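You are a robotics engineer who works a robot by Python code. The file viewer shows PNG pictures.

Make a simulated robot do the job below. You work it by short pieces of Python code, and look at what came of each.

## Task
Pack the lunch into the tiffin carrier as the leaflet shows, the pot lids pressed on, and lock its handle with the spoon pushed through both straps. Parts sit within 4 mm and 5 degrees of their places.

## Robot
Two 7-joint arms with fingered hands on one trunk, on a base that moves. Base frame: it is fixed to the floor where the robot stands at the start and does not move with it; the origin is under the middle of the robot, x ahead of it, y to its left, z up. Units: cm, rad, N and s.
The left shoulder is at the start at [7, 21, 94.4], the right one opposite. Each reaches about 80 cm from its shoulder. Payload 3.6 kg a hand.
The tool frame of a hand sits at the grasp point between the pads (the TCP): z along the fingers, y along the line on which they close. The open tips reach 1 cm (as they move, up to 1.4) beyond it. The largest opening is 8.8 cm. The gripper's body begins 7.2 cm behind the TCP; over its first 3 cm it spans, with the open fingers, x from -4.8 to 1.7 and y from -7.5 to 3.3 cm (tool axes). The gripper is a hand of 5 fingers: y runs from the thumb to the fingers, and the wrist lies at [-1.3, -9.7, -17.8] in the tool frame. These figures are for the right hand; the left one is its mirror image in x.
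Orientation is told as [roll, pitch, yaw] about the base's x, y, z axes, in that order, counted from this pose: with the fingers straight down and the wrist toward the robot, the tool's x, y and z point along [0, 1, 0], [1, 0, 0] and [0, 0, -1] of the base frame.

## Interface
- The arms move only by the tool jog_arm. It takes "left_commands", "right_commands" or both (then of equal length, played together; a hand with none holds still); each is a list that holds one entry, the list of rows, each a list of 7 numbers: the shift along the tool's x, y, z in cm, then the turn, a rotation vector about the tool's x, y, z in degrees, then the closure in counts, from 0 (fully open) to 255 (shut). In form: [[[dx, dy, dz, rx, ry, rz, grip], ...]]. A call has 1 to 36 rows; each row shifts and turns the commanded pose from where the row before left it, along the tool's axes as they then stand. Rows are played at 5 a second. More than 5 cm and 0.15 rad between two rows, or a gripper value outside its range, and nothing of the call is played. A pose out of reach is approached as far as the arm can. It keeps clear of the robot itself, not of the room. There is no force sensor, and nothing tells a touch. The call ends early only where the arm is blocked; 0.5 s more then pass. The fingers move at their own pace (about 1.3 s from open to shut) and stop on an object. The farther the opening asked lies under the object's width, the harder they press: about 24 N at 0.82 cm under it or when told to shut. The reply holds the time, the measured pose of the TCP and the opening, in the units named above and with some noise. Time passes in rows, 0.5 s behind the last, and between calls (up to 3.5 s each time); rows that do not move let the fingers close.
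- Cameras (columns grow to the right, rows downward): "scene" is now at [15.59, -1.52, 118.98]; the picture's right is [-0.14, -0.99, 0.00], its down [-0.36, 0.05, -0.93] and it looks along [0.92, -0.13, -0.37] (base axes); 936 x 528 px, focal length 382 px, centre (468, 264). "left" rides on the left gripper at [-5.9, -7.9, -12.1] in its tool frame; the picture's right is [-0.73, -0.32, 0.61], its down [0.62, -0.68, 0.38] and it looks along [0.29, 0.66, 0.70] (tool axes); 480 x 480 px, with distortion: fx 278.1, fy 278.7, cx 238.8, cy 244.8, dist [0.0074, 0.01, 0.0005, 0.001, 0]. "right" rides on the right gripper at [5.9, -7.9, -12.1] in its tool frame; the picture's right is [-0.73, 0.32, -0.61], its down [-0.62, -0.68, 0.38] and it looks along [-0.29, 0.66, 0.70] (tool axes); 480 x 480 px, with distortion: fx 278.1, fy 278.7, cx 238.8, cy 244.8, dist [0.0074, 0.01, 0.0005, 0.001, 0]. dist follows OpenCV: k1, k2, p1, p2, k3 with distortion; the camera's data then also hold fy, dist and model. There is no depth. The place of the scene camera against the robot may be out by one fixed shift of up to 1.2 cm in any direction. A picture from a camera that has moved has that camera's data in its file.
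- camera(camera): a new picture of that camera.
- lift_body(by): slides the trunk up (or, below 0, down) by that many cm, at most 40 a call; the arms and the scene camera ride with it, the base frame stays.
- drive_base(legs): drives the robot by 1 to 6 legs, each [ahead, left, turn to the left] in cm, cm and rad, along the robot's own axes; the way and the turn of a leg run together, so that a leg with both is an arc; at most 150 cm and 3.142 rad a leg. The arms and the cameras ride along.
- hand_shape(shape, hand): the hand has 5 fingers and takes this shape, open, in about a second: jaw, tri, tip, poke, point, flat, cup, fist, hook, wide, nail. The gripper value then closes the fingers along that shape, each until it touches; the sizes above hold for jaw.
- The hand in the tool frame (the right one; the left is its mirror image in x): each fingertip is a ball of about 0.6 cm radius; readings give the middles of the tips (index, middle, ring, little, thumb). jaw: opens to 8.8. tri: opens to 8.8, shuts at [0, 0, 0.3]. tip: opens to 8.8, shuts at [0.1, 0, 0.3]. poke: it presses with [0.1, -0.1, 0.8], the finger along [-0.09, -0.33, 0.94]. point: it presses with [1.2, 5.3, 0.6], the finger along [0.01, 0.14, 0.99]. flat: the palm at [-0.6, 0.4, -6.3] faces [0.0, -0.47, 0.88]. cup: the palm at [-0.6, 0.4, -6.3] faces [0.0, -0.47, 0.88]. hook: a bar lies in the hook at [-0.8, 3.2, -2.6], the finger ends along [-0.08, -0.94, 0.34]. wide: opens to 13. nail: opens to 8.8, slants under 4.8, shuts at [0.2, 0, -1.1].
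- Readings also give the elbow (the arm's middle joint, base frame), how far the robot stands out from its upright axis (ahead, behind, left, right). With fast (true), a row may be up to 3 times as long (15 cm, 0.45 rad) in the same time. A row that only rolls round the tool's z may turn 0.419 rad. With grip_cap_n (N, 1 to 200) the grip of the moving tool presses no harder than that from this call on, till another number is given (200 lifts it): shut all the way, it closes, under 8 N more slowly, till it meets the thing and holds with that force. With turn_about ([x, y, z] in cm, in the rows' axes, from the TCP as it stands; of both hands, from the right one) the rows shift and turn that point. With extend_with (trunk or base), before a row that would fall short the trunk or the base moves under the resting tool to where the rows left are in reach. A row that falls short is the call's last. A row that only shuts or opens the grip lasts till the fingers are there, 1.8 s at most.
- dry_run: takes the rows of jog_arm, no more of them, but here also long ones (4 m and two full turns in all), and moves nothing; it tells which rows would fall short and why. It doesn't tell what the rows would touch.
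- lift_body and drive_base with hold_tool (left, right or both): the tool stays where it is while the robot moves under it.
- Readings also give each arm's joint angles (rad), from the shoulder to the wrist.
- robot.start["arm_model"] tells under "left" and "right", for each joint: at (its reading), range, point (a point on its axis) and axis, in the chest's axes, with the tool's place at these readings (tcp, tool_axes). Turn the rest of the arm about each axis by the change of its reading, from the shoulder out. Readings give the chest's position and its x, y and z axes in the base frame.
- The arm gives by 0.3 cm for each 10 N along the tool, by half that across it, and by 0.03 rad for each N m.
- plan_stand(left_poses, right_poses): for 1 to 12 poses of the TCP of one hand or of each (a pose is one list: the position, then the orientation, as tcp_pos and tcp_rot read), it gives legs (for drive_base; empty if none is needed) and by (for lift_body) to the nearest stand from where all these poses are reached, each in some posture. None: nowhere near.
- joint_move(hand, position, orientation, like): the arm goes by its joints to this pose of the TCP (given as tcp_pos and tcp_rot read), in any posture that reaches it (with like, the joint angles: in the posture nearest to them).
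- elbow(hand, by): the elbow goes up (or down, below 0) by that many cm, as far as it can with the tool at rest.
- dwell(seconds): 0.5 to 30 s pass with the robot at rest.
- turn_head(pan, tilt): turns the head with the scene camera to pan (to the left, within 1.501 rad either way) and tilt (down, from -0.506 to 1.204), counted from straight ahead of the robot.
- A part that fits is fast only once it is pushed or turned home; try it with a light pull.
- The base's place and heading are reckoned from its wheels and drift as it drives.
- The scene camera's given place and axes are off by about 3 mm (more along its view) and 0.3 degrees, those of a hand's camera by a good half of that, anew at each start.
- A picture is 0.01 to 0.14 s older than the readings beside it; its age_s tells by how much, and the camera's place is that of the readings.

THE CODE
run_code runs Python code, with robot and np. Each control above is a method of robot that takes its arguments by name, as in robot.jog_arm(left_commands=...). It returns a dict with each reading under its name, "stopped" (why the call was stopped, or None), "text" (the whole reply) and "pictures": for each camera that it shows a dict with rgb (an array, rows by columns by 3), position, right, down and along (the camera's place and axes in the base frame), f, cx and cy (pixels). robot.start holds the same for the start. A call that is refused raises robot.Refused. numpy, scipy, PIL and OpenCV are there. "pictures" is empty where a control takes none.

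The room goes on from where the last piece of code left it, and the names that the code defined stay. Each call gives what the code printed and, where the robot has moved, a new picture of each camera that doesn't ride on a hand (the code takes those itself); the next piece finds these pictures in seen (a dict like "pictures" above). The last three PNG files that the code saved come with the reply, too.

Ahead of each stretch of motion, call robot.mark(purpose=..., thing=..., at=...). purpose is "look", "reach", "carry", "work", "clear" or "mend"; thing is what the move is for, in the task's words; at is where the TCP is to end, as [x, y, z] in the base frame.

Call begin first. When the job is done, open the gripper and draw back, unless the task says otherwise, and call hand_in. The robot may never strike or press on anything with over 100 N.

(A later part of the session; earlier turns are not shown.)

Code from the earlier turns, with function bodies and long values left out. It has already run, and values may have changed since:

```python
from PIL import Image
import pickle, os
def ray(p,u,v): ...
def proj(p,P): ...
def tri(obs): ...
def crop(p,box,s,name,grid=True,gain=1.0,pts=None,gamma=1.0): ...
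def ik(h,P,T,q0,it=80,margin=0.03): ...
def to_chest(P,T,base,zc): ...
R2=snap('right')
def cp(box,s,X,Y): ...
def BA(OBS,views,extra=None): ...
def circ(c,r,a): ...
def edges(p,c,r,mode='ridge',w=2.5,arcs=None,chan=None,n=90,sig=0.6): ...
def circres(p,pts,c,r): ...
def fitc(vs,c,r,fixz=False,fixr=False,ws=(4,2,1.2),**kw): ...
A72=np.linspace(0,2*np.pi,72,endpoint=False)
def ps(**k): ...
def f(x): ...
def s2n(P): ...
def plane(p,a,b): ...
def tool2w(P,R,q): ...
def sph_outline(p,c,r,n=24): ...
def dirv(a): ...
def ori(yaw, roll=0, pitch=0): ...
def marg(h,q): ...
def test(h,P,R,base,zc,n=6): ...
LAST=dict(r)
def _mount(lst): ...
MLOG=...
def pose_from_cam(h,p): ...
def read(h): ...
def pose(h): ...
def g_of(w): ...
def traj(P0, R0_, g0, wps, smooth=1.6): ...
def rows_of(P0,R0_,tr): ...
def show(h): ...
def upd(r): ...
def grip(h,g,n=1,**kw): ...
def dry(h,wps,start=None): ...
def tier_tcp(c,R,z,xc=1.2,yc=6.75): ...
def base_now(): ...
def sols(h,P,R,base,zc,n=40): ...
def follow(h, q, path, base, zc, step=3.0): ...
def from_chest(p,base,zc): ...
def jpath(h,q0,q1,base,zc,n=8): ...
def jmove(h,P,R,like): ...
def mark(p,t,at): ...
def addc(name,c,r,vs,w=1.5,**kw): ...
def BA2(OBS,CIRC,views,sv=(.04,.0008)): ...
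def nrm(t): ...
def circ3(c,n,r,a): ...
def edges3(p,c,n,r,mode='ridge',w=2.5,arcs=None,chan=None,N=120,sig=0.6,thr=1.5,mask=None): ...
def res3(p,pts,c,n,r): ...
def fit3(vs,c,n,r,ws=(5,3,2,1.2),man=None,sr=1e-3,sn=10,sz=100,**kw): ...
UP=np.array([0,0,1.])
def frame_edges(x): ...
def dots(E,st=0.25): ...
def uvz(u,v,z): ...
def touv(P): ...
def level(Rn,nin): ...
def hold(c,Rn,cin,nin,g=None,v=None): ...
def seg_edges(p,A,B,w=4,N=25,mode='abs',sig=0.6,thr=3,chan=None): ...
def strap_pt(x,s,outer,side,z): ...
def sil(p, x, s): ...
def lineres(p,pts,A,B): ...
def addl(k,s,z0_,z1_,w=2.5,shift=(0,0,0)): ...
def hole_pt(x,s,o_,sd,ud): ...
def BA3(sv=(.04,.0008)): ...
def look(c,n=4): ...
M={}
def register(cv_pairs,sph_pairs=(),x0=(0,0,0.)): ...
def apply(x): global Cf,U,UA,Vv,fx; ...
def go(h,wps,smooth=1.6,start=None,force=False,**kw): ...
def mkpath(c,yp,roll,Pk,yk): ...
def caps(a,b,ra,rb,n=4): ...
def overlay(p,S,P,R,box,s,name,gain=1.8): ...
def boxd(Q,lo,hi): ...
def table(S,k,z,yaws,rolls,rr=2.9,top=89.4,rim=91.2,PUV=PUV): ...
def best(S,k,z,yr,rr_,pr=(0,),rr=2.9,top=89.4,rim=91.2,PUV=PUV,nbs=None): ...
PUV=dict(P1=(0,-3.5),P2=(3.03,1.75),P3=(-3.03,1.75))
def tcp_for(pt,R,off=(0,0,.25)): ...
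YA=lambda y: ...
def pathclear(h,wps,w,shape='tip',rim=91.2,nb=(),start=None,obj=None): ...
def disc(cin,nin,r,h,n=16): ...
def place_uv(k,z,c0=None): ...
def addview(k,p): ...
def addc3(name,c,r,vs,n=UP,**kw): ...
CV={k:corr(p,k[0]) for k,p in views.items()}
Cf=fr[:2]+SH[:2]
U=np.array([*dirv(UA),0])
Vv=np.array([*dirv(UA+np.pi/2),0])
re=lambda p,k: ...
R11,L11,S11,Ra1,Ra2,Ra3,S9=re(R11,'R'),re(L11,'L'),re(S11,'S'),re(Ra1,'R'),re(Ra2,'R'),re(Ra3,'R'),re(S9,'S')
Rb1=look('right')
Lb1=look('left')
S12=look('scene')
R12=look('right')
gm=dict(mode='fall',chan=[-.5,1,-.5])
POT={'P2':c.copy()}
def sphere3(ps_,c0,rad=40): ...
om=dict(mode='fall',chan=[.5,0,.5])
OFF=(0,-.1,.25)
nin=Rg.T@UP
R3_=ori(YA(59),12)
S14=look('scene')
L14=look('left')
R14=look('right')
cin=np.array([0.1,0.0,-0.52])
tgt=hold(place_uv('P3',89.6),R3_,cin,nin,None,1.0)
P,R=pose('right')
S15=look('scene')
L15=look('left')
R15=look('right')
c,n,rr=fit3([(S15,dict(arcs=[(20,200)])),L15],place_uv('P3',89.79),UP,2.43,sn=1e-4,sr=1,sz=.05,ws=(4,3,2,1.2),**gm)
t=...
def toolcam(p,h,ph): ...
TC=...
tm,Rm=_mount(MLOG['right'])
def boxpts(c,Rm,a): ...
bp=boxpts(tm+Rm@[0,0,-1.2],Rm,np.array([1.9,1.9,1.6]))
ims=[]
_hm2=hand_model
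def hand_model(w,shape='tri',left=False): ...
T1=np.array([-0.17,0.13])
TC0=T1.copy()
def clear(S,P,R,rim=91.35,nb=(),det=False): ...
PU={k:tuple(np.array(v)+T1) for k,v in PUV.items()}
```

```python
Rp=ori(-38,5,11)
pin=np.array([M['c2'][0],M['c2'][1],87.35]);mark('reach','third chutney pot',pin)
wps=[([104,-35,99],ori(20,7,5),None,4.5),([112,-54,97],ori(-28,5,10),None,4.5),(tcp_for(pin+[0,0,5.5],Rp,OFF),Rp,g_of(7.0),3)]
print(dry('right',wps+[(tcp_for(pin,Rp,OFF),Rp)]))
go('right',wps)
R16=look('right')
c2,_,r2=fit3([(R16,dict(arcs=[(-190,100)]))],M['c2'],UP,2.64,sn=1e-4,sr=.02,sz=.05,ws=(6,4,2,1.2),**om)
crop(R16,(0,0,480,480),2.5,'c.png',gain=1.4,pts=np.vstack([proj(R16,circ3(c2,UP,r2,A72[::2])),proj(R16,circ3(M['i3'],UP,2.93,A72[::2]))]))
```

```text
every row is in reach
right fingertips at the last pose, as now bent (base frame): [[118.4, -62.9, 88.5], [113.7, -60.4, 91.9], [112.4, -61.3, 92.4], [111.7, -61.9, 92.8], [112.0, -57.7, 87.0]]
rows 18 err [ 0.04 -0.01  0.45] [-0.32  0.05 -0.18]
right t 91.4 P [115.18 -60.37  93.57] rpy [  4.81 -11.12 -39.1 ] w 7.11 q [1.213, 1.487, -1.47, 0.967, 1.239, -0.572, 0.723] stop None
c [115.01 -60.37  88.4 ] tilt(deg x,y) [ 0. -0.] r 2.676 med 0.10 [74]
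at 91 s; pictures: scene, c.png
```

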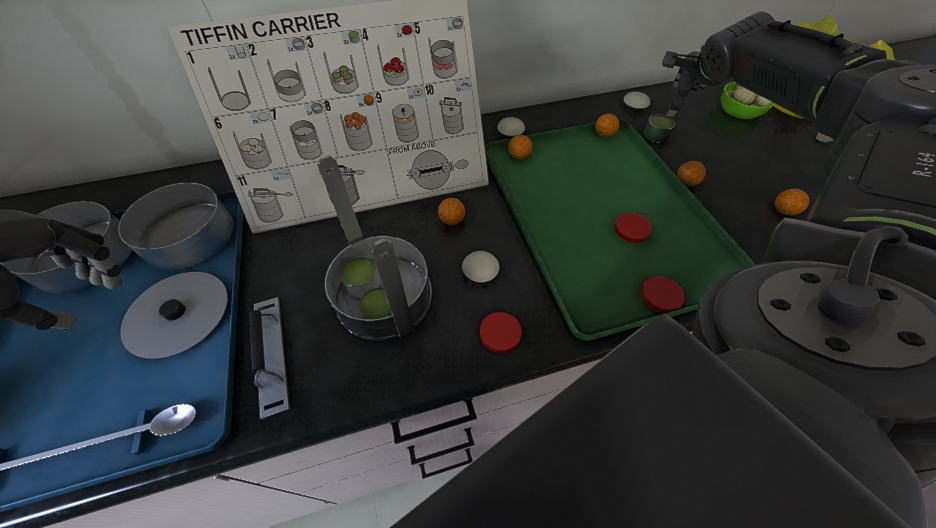

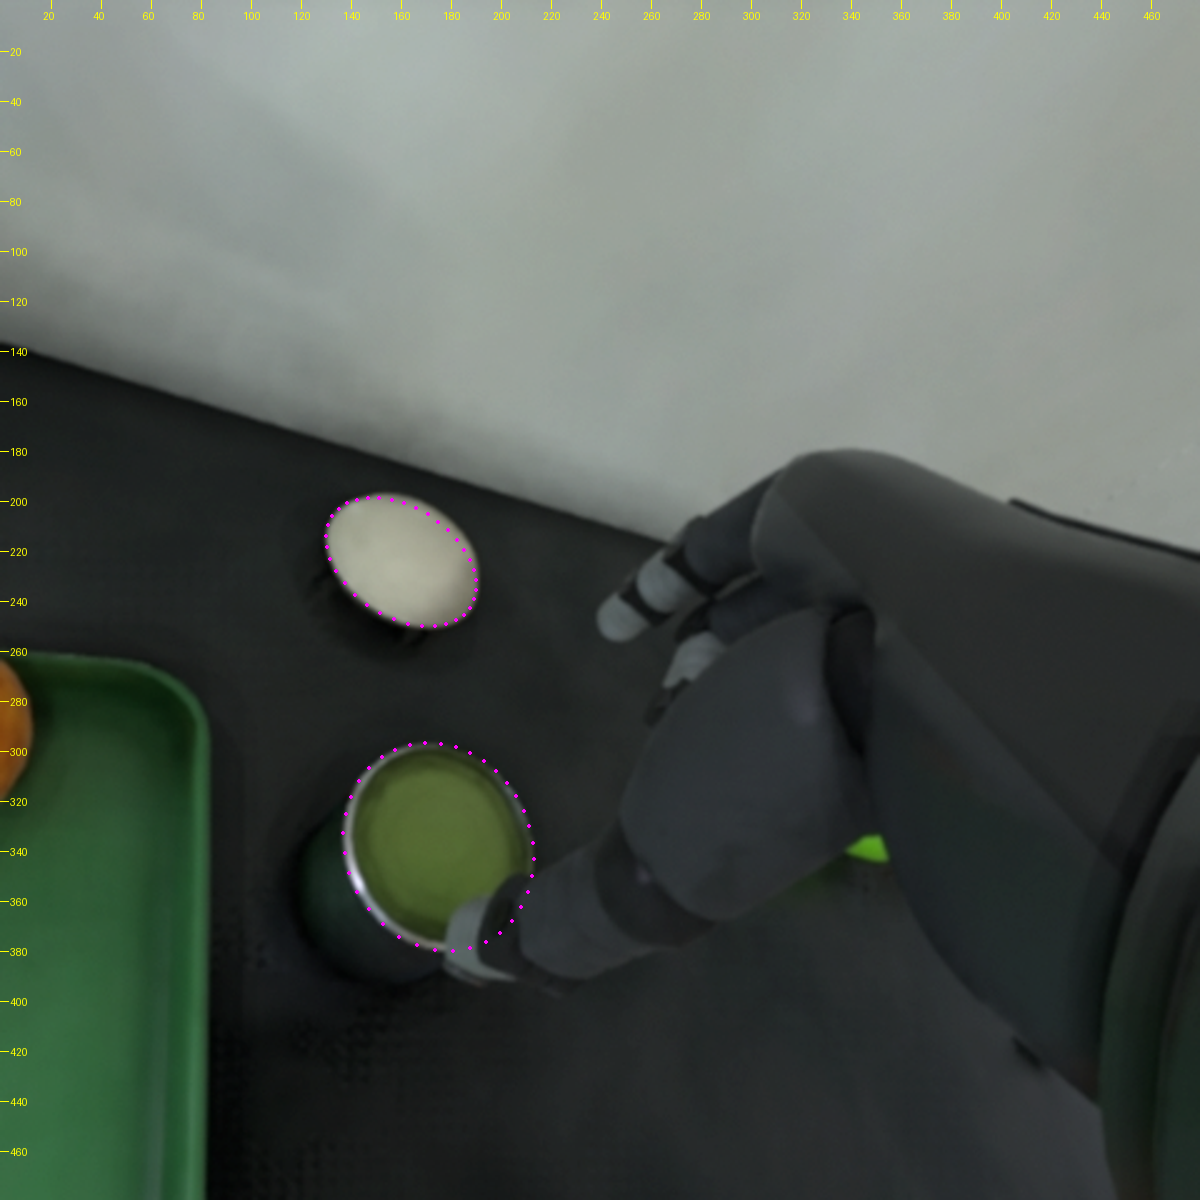

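```python
pin=np.array([115.05,-60.35,87.35])
go('right',[(tcp_for(pin+[0,0,2.8],Rp,OFF),Rp,None,2),(tcp_for(pin,Rp,OFF),Rp,None,1.2)])
grip('right',255,grip_cap_n=10)
Pg,Rg=pose('right');Ra2=look('right')
c,_,_=fit3([(Ra2,dict(arcs=[(-80,130)]))],c2,UP,2.66,sn=1e-4,sz=.05,ws=(4,2,1.2),**om)
cin=Rg.T@(c-Pg);nin=Rg.T@UP;print(cin)
mark('carry','third chutney pot into the tier',place_uv('P1',89))
go('right',[(Pg+[0,0,4],Rg,None,2),hold([108,-50,97],ori(-22,5,11),cin,nin),hold([100,-22,97.5],ori(YA(4),5,11),cin,nin)])
Ra3=look('right');P,R=pose('right');Sa3=look('scene')
crop(Ra2,(140,190,340,400),4,'a.png',gain=1.4,pts=proj(Ra2,circ3(c,UP,2.66,A72[::2])))
crop(Ra3,(140,190,340,400),4,'b.png',gain=1.4,pts=proj(Ra3,circ3(P+R@cin,R@nin,2.66,A72[::2])))
R1_=ori(YA(4),5,11)
wps=[hold(uvz(-.8,-10,96.5),R1_,cin,nin,None,3),hold(place_uv('P1',95.4)-0.4*U,R1_,cin,nin,None,1.5)]
nb=[(*touv(POT[k])[:2],2.65,89.8) for k in POT]
full=wps+[hold(place_uv('P1',89.7),R1_,cin,nin,None,1.8)]
pathclear('right',full,4.8,rim=91.35,nb=nb);print(dry('right',full))
```

```text
rows 6 err [0.01 0.13 0.02] [ 0.17 -0.14 -0.08]
right t 93.3 P [115.09 -60.27  87.64] rpy [  5.32 -10.96 -39.1 ] w 7.11 q [1.075, 1.407, -1.515, 0.857, 1.318, -0.412, 0.747] stop None
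w 4.63 [[-0.02, 2.92, 0.31], [-0.72, -0.33, -4.65], [-2.02, -0.62, -5.14], [-3.06, -0.71, -5.73], [-0.06, -3.0, 0.31]] None
c [115.06 -60.25  88.69] tilt(deg x,y) [0. 0.] r 2.660 med 0.10 [61]
[ 0.1   0.19 -1.05]
rows 15 err [-0.1  -0.15 -0.14] [-0.2  -0.31  0.2 ]
right t 99.0 P [ 99.91 -22.15  96.29] rpy [  5.02 -11.14  16.4 ] w 4.62 q [1.134, 1.854, -1.398, 2.363, 0.895, -0.593, 0.902] stop None
clear [17.1 14.7 12.   9.5  7.   4.8  3.4  2.5  2.   1.9  1.8  1.2  0.5  0.2 -0.1] {'wall': (-0.12, [-2.3, 2.2, -2.8]), 'near': (1.38, [3.0, -6.9, -12.5]), 'far': (3.94, [0.6, 3.6, -2.8]), 'nb0': (1.5, [0.4, 3.2, -1.0]), 'nb1': (1.77, [0.0, -3.0, 0.2])}
right hand would fall short: row 1, 2 (row 1: joint 4 at its end (1 is at the shoulder); short by 5.3 cm and 0.0 rad; another posture of the arm reaches the last pose; with extend_with the robot looks for a place from which the rows are in reach)
right fingertips at the last pose, as now bent (base frame): [[99.0, 0.2, 88.9], [95.5, -2.1, 93.3], [95.5, -3.6, 93.6], [95.6, -4.5, 93.9], [93.4, -1.5, 87.8]]
at 99 s; pictures: scene, a.png, b.png
```

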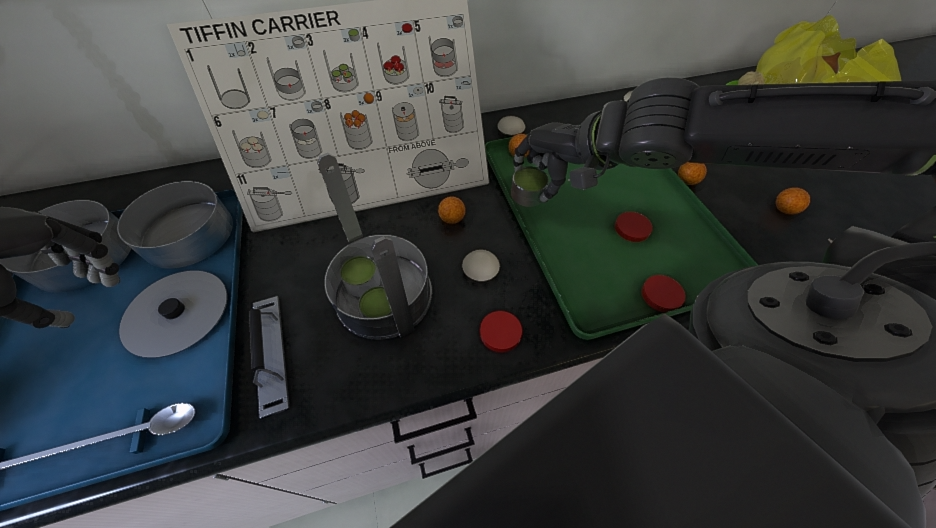

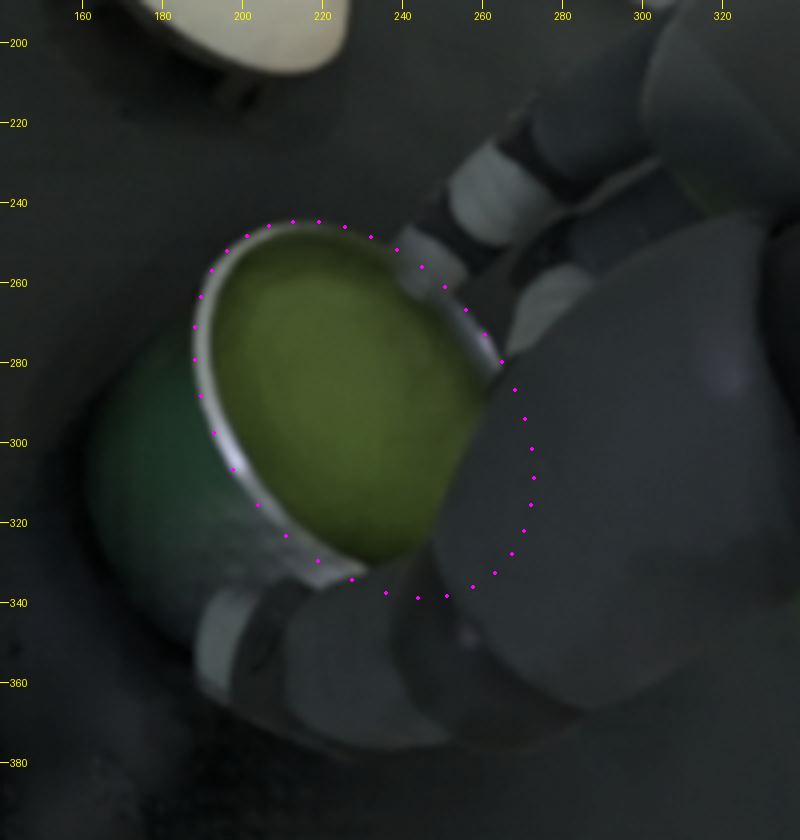

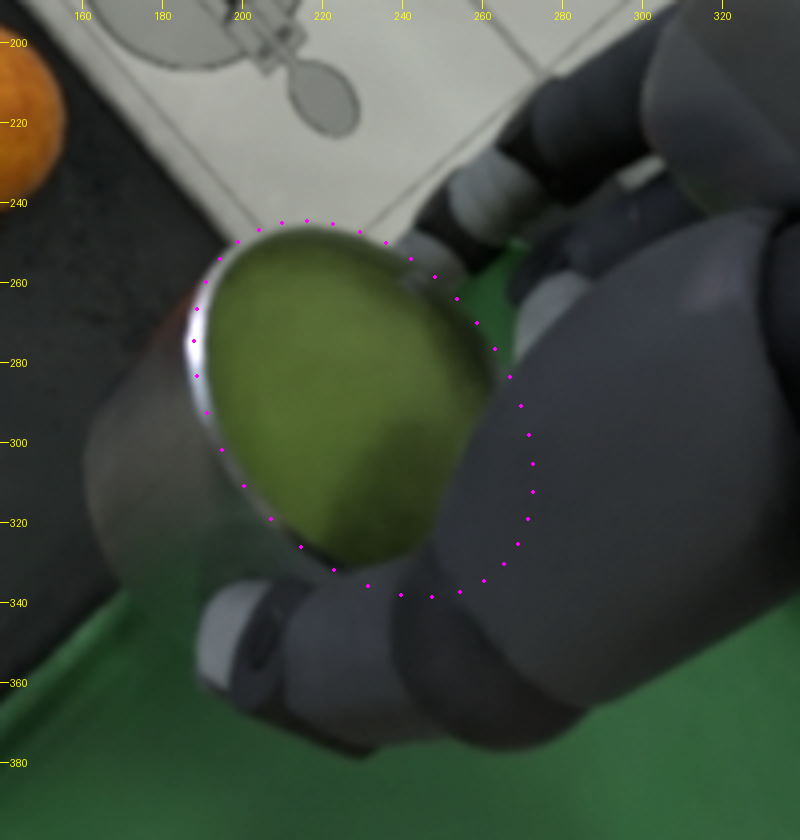

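```python
tL11=toolcam(L11,'right',R11);tLb=toolcam(Lb1,'right',Rb1);tS14=TC['a'];tL14=toolcam(L14,'right',R14)
b1=(260,0);b4=(290,130)
print('mid PIP',tri([(tL11,*cp(b1,5,418,572)),(tLb,*cp(b1,5,484,748)),(tS14,*cp(b4,5,298,662))]))
print('idx PIP',tri([(tL11,*cp(b1,5,520,570)),(tLb,*cp(b1,5,568,752)),(tS14,*cp(b4,5,222,686)),(tL14,*cp(b1,5,535,505))]))
print('idx DIP',tri([(tL11,*cp(b1,5,490,665)),(tS14,*cp(b4,5,255,742)),(tL14,*cp(b1,5,590,585))]))
for nm,q in (('ring',(337,556)),('little',(255,522))):
    o_,d_=ray(tL11,*cp(b1,5,*q));print(nm,[o_+d_*(y-o_[1])/d_[1] for y in (1,1.5,2,2.5)])
o_,d_=ray(tL14,*cp(b1,5,820,235));print('thumb IP',o_+d_*(0-o_[0])/d_[0])
base,zc=base_now();q0=np.array(LAST['right_joint angles'])
for z2 in (122,126,130,134):
    p0=pose('right');q=q0
    for zz in np.linspace(zc,z2,5): q,e=ik('right',*to_chest(*p0,base,zz),q)
    print(z2,follow('right',q,[p0]+[w[:2] for w in full],base,z2))
```

```text
mid PIP (array([-0.89,  2.13, -2.64]), [0.15, 0.14, 0.27])
idx PIP (array([ 0.35,  3.61, -3.23]), [0.06, 0.19, 0.36, 0.2])
idx DIP (array([ 0.16,  3.41, -1.02]), [0.08, 0.22, 0.16])
ring [array([-2.3,  1. , -2.8]), array([-2.47,  1.5 , -3.15]), array([-2.64,  2.  , -3.51]), array([-2.8 ,  2.5 , -3.87])]
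little [array([-3.95,  1.  , -4.07]), array([-4.09,  1.5 , -4.4 ]), array([-4.22,  2.  , -4.74]), array([-4.36,  2.5 , -5.07])]
thumb IP [ 0.   -3.41 -1.92]
122 (np.float64(0.01), np.float64(0.04), array([ 1.  ,  1.  , -1.67,  2.31,  0.08, -1.22,  1.65]))
126 (np.float64(0.0), np.float64(0.12), array([ 0.96,  0.96, -1.75,  2.21, -0.03, -1.16,  1.73]))
130 (np.float64(0.0), np.float64(0.21), array([ 0.92,  0.91, -1.8 ,  2.1 , -0.12, -1.11,  1.8 ]))
134 (np.float64(0.0), np.float64(0.27), array([ 0.87,  0.85, -1.84,  1.97, -0.2 , -1.05,  1.88]))
at 99 s; pictures: none, as the robot has not moved
```

```python
_hm3=hand_model
def hand_model(w,shape='tri',left=False):
    S=_hm3(w,shape,False)
    if shape in('tip','nail'):
        S[10:17]=np.array(caps((-.8,2.7,-6),(-.9,2.1,-2.65),.9,.72)+caps((-.9,2.1,-2.65),(-.8,.1,-2.9),.72,.65))[1:]
    if shape!='jaw':
        for i in range(len(S)):
            if -2.6<S[i,0]<-2.1 and S[i,2]>-5 and S[i,3]<.85: S[i,:3]+=[-.2,-.3,-.45]
            elif -4<S[i,0]<-3.2 and S[i,2]>-5 and S[i,3]<.85: S[i,:3]+=[-.3,-.2,-.55]
    if left:S[:,0]*=-1
    return S
r=upd(robot.lift_body(by=12,hold_tool='both'));show('right');show('left')
pathclear('right',full,4.8,rim=91.35,nb=nb);print(dry('right',full))
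go('right',wps)
S17=look('scene');L17=look('left');R17=look('right');P,R=pose('right');c=P+R@cin;print(touv(c)-[*T1,0])
u0,v0=proj(S17,M['tier1'])[0].astype(int)
crop(S17,(u0-90,v0-110,u0+110,v0+90),6,'a.png',gain=1.7,pts=proj(S17,circ3(c,UP,2.66,A72[::2])))
crop(L17,(260,0,480,220),5,'b.png',gain=1.5,pts=proj(L17,circ3(c,UP,2.66,A72[::2])))
crop(R17,(0,0,480,480),2.5,'c.png',gain=1.4,pts=np.vstack([proj(R17,circ3(c,UP,2.66,A72[::2])),proj(R17,circ3(M['tier1'],UP,6.87,A72))]))
```

```text
right t 101.4 P [ 99.89 -22.08  96.25] rpy [  5.12 -11.14  16.42] w 4.57 q [1.21, 1.663, -1.88, 2.194, 0.138, -0.457, 1.466] stop None
left t 101.4 P [ 91.08  27.07 105.82] rpy [ -0.25   0.24 -35.02] w 2.96 q [1.042, 1.007, -1.133, 2.166, 1.199, -1.077, 0.225] stop None
clear [17.  14.6 12.   9.4  7.   4.8  3.4  2.5  2.   1.9  1.8  1.2  0.5  0.2 -0.1] {'wall': (-0.05, [-2.4, -0.1, -3.4]), 'near': (1.38, [3.0, -6.9, -12.5]), 'far': (3.94, [0.6, 3.6, -2.8]), 'nb0': (1.5, [0.4, 3.2, -1.0]), 'nb1': (1.77, [0.0, -3.0, 0.2])}
every row is in reach
right fingertips at the last pose, as now bent (base frame): [[99.0, 0.0, 88.9], [95.5, -2.2, 93.3], [95.6, -3.7, 93.6], [95.7, -4.7, 93.9], [93.5, -1.6, 87.8]]
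rows 12 err [-0.12  0.04 -0.05] [-0.13  0.3   0.2 ]
right t 105.1 P [95.76 -0.85 94.29] rpy [  5.27 -10.58  16.35] w 4.56 q [1.134, 0.99, -1.861, 2.32, 0.045, -1.216, 1.763] stop None
[-0.51 -3.43 95.35]
at 105 s; pictures: scene, a.png, b.png, c.png
```

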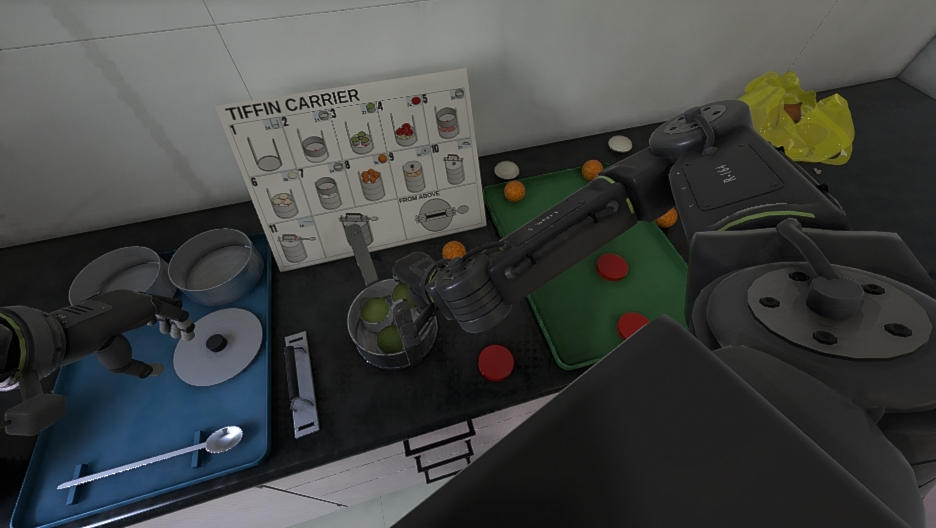

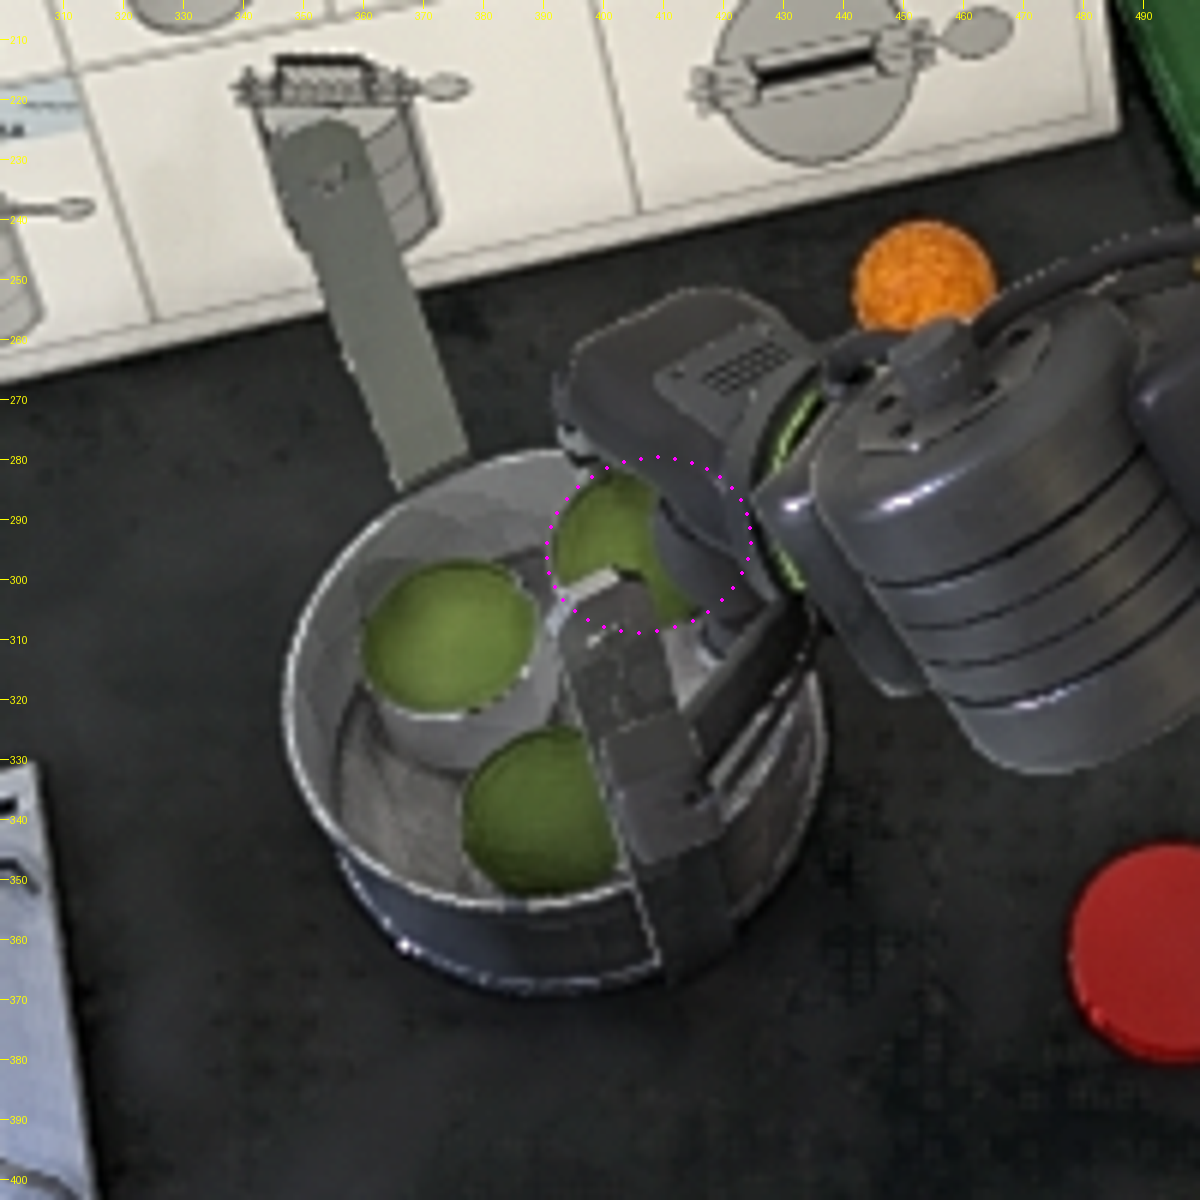

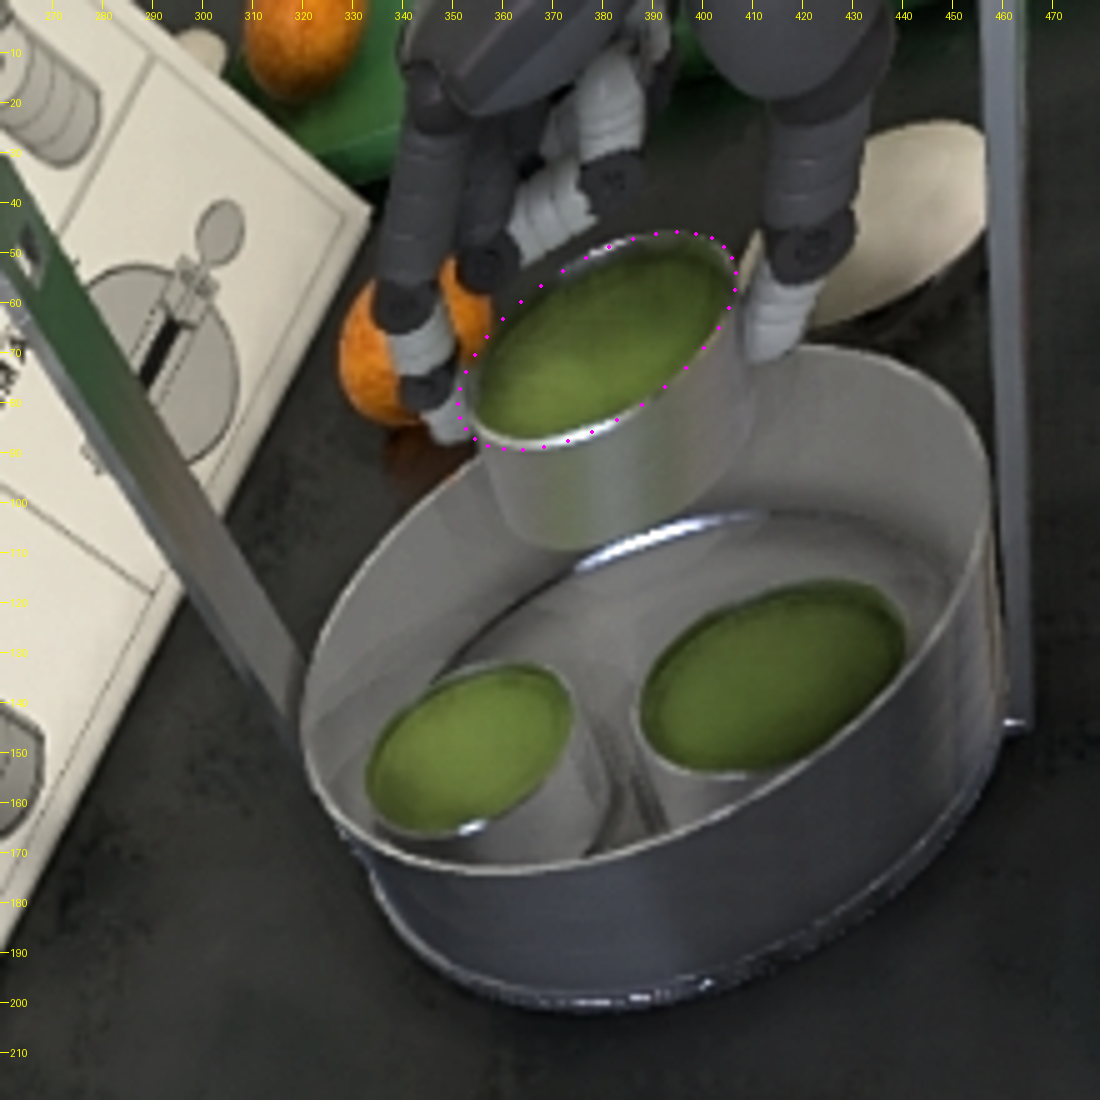

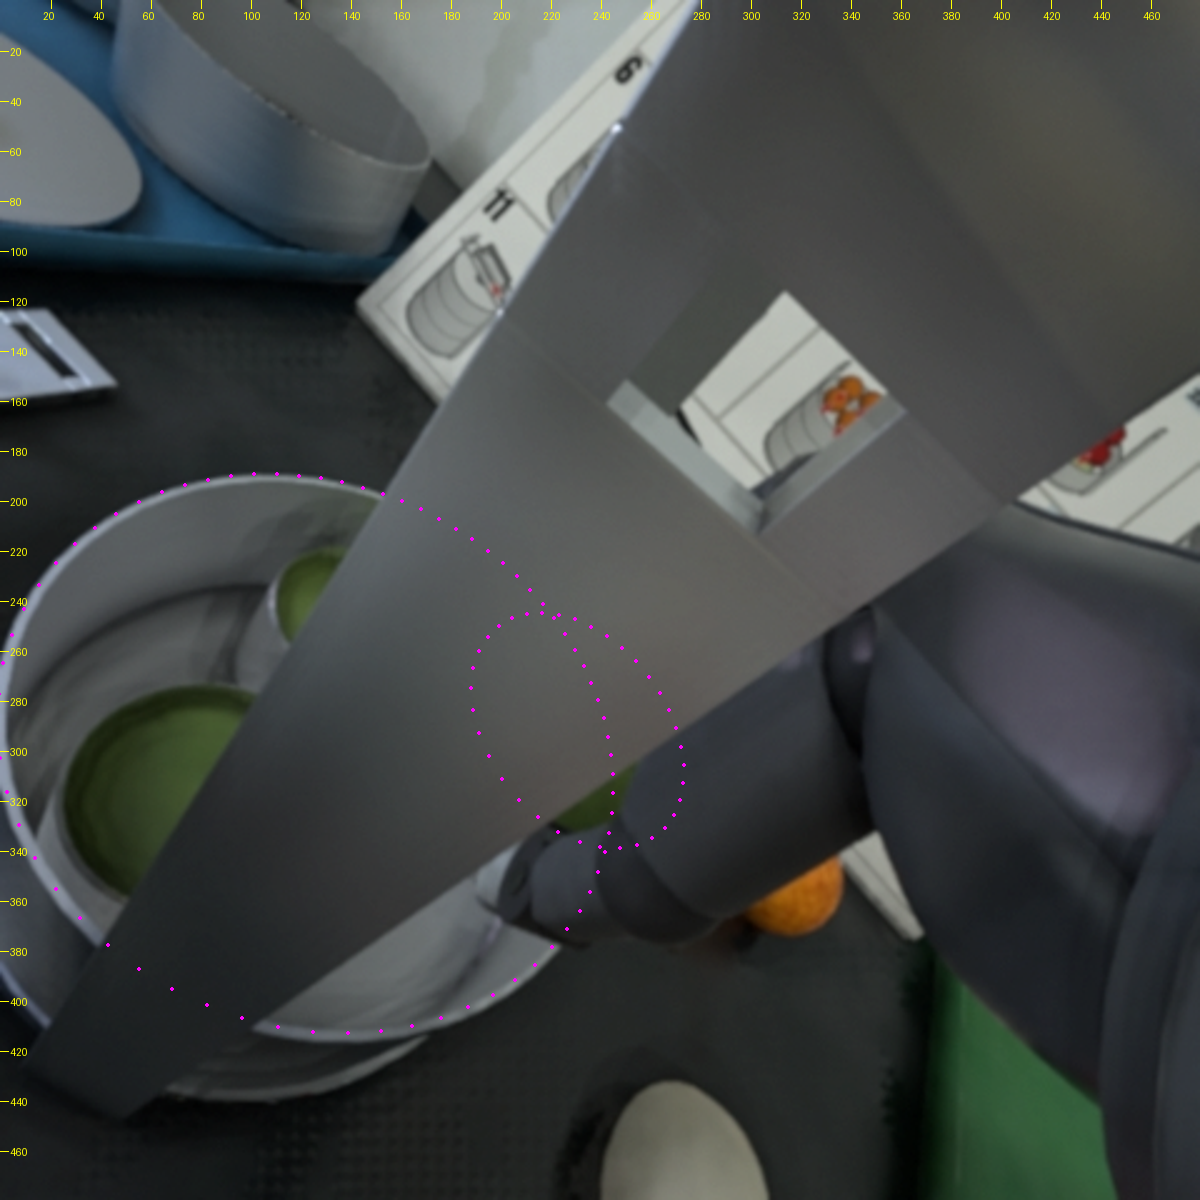

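```python
M['tier1']=uvz(*T1,91.34)
def anchor(p,name='tier1',r=6.87,sz=.08,arcs=None,ws=(3,2,1.2)):
    c,n,_=fit3([(p,dict(arcs=arcs))],M[name],UP,r,sn=1e-5,sz=sz,ws=ws)
    q=dict(p);q['position']=p['position']+(M[name]-c);return q
aL=anchor(L17);aS=anchor(S17);aR=anchor(R17,arcs=[(30,170),(215,290)]);aR15=anchor(R15);aS15=anchor(S15);aR12=anchor(R12)
gy=dict(mode='fall',chan=[0,1,-1])
for k,vs in dict(P2=[aL,aS,aR15,aS15],P3=[aL,(aS,dict(arcs=[(10,170)])),aR15,(aR,dict(arcs=[(20,170)]))]).items():
    c,n,rr=fit3(vs,POT[k],UP,2.43,sn=1e-4,sr=1,ws=(3,2,1.2),**gy);print(k,touv(c)-[*T1,0],rr);POT[k]=c
ims=[]
for p,bx,s in ((aL,(320,100,450,180),6),(aR15,(100,135,230,215),6),(aS,(330,280,460,360),6),(aR,(10,200,205,320+60),4)):
    crop(p,bx,s,'t.png',gain=1.6,pts=np.vstack([proj(p,circ3(POT[k],UP,2.43,A72[::2])) for k in POT]));ims.append(np.array(Image.open('t.png'))[:480,:780] if s==6 else np.array(Image.open('t.png'))[240:720,:780])
Image.fromarray(np.vstack([np.hstack(ims[:2]),np.hstack(ims[2:])])).save('a.png');os.remove('t.png')
```

```text
c [95.42  2.51 91.25] tilt(deg x,y) [0. 0.] r 6.870 med 0.10 [109]
c [95.45  2.64 91.33] tilt(deg x,y) [0. 0.] r 6.870 med 0.10 [87]
c [95.41  2.57 91.27] tilt(deg x,y) [0. 0.] r 6.870 med 0.10 [50]
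c [95.58  2.61 91.33] tilt(deg x,y) [0. 0.] r 6.870 med 0.20 [117]
c [95.44  2.65 91.28] tilt(deg x,y) [0. 0.] r 6.870 med 0.10 [114]
c [95.57  2.47 91.33] tilt(deg x,y) [ 0. -0.] r 6.870 med 0.20 [109]
c [98.17  5.   89.77] tilt(deg x,y) [-0. -0.] r 2.436 med 0.20 [99, 120, 105, 120]
P2 [ 3.18  1.71 89.77] 2.436406503041646
c [92.01  3.49 89.82] tilt(deg x,y) [ 0. -0.] r 2.457 med 0.27 [102, 53, 102, 47]
P3 [-3.16  1.64 89.82] 2.4569362202829286
at 105 s; pictures: a.png
```

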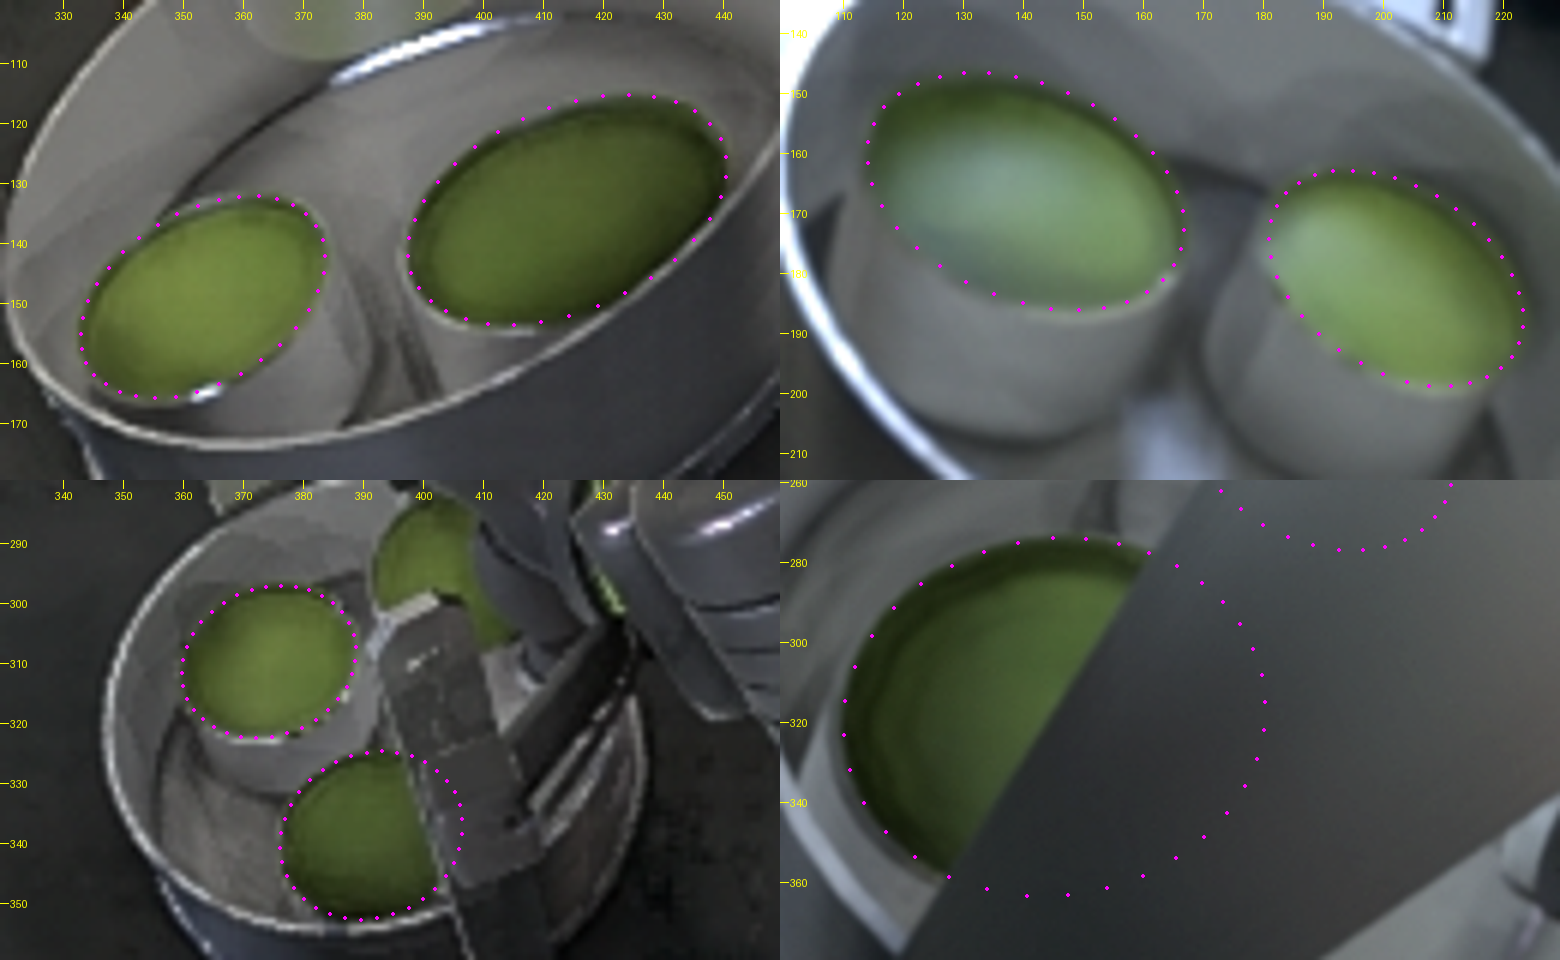

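```python
tgt=hold(uvz(*(T1+[0,-3.52]),89.68),R1_,cin,nin,None,1.0);print(tgt[0])
go('right',[(tgt[0]+[0,0,3.5],tgt[1],None,1.3),tgt])
P,R=pose('right');print(touv(P+R@cin)-[*T1,0])
Lb=look('left');crop(Lb,(260,0,480,220),5,'c.png',gain=1.5,pts=proj(Lb,circ3(P+R@cin,UP,2.66,A72[::2])))
mark('clear','third chutney pot',uvz(-1,-12,97))
grip('right',g_of(5.8))
P,R=pose('right')
go('right',[(P+[0,0,4],R,None,1.5),(uvz(-1,-5,94.8),R,None,2),(uvz(-1.5,-13,97),R,g_of(7.4),3.5)])
S18=look('scene');L18=look('left');R18=look('right')
aL=anchor(L18);aS=anchor(S18);aR=anchor(R18)
POT['P1']=place_uv('P1',89.8)
for k in POT:
    c,n,rr=fit3([aL,aS,aR],POT[k],UP,2.44,sn=1e-4,sr=.02,sz=.05,ws=(3,2,1.2),**gy);print(k,touv(c)-[*T1,0],rr);POT[k]=c
pp=lambda p:np.vstack([proj(p,circ3(POT[k],UP,2.44,A72[::2])) for k in POT])
crop(aL,(300,40,480,220),5,'b.png',gain=1.5,pts=pp(aL))
crop(aR,(0,0,480,480),2.5,'a.png',gain=1.4,pts=pp(aR))
```

```text
[96.28 -0.81 88.61]
rows 7 err [-0.05 -0.23  0.09] [ 0.04  0.05 -0.19]
right t 106.9 P [96.23 -1.05 88.7 ] rpy [  5.36 -10.87  15.95] w 4.56 q [1.023, 0.923, -1.892, 2.149, -0.099, -1.138, 1.848] stop None
[-0.1  -3.74 89.77]
w 6.11 [[-0.11, 3.49, 0.3], [-0.69, -0.36, -3.99], [-2.11, -0.59, -4.72], [-3.08, -0.7, -5.31], [-0.09, -3.68, 0.28]] None
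rows 8 err [0.25 0.11 0.07] [ 0.05 -0.14  0.04]
right t 110.7 P [ 97.4  -10.37  97.07] rpy [  5.35 -10.98  15.97] w 7.55 q [1.176, 1.374, -1.85, 2.386, 0.072, -0.922, 1.637] stop None
c [95.44  2.44 91.2 ] tilt(deg x,y) [0. 0.] r 6.870 med 0.10 [120]
c [95.43  2.59 91.33] tilt(deg x,y) [ 0. -0.] r 6.870 med 0.10 [114]
c [95.57  2.44 91.33] tilt(deg x,y) [0. 0.] r 6.870 med 0.10 [61]
c [98.16  5.   89.81] tilt(deg x,y) [-0. -0.] r 2.439 med 0.21 [101, 120, 78]
P2 [ 3.17  1.71 89.81] 2.4394738604358746
c [92.04  3.44 89.73] tilt(deg x,y) [0. 0.] r 2.443 med 0.23 [101, 80, 0]
P3 [-3.14  1.59 89.73] 2.4426667455767146
c [96.33 -0.9  89.84] tilt(deg x,y) [-0. -0.] r 2.438 med 0.22 [103, 74, 112]
P1 [ 0.05 -3.62 89.84] 2.437886573414938
at 111 s; pictures: scene, c.png, b.png, a.png
```

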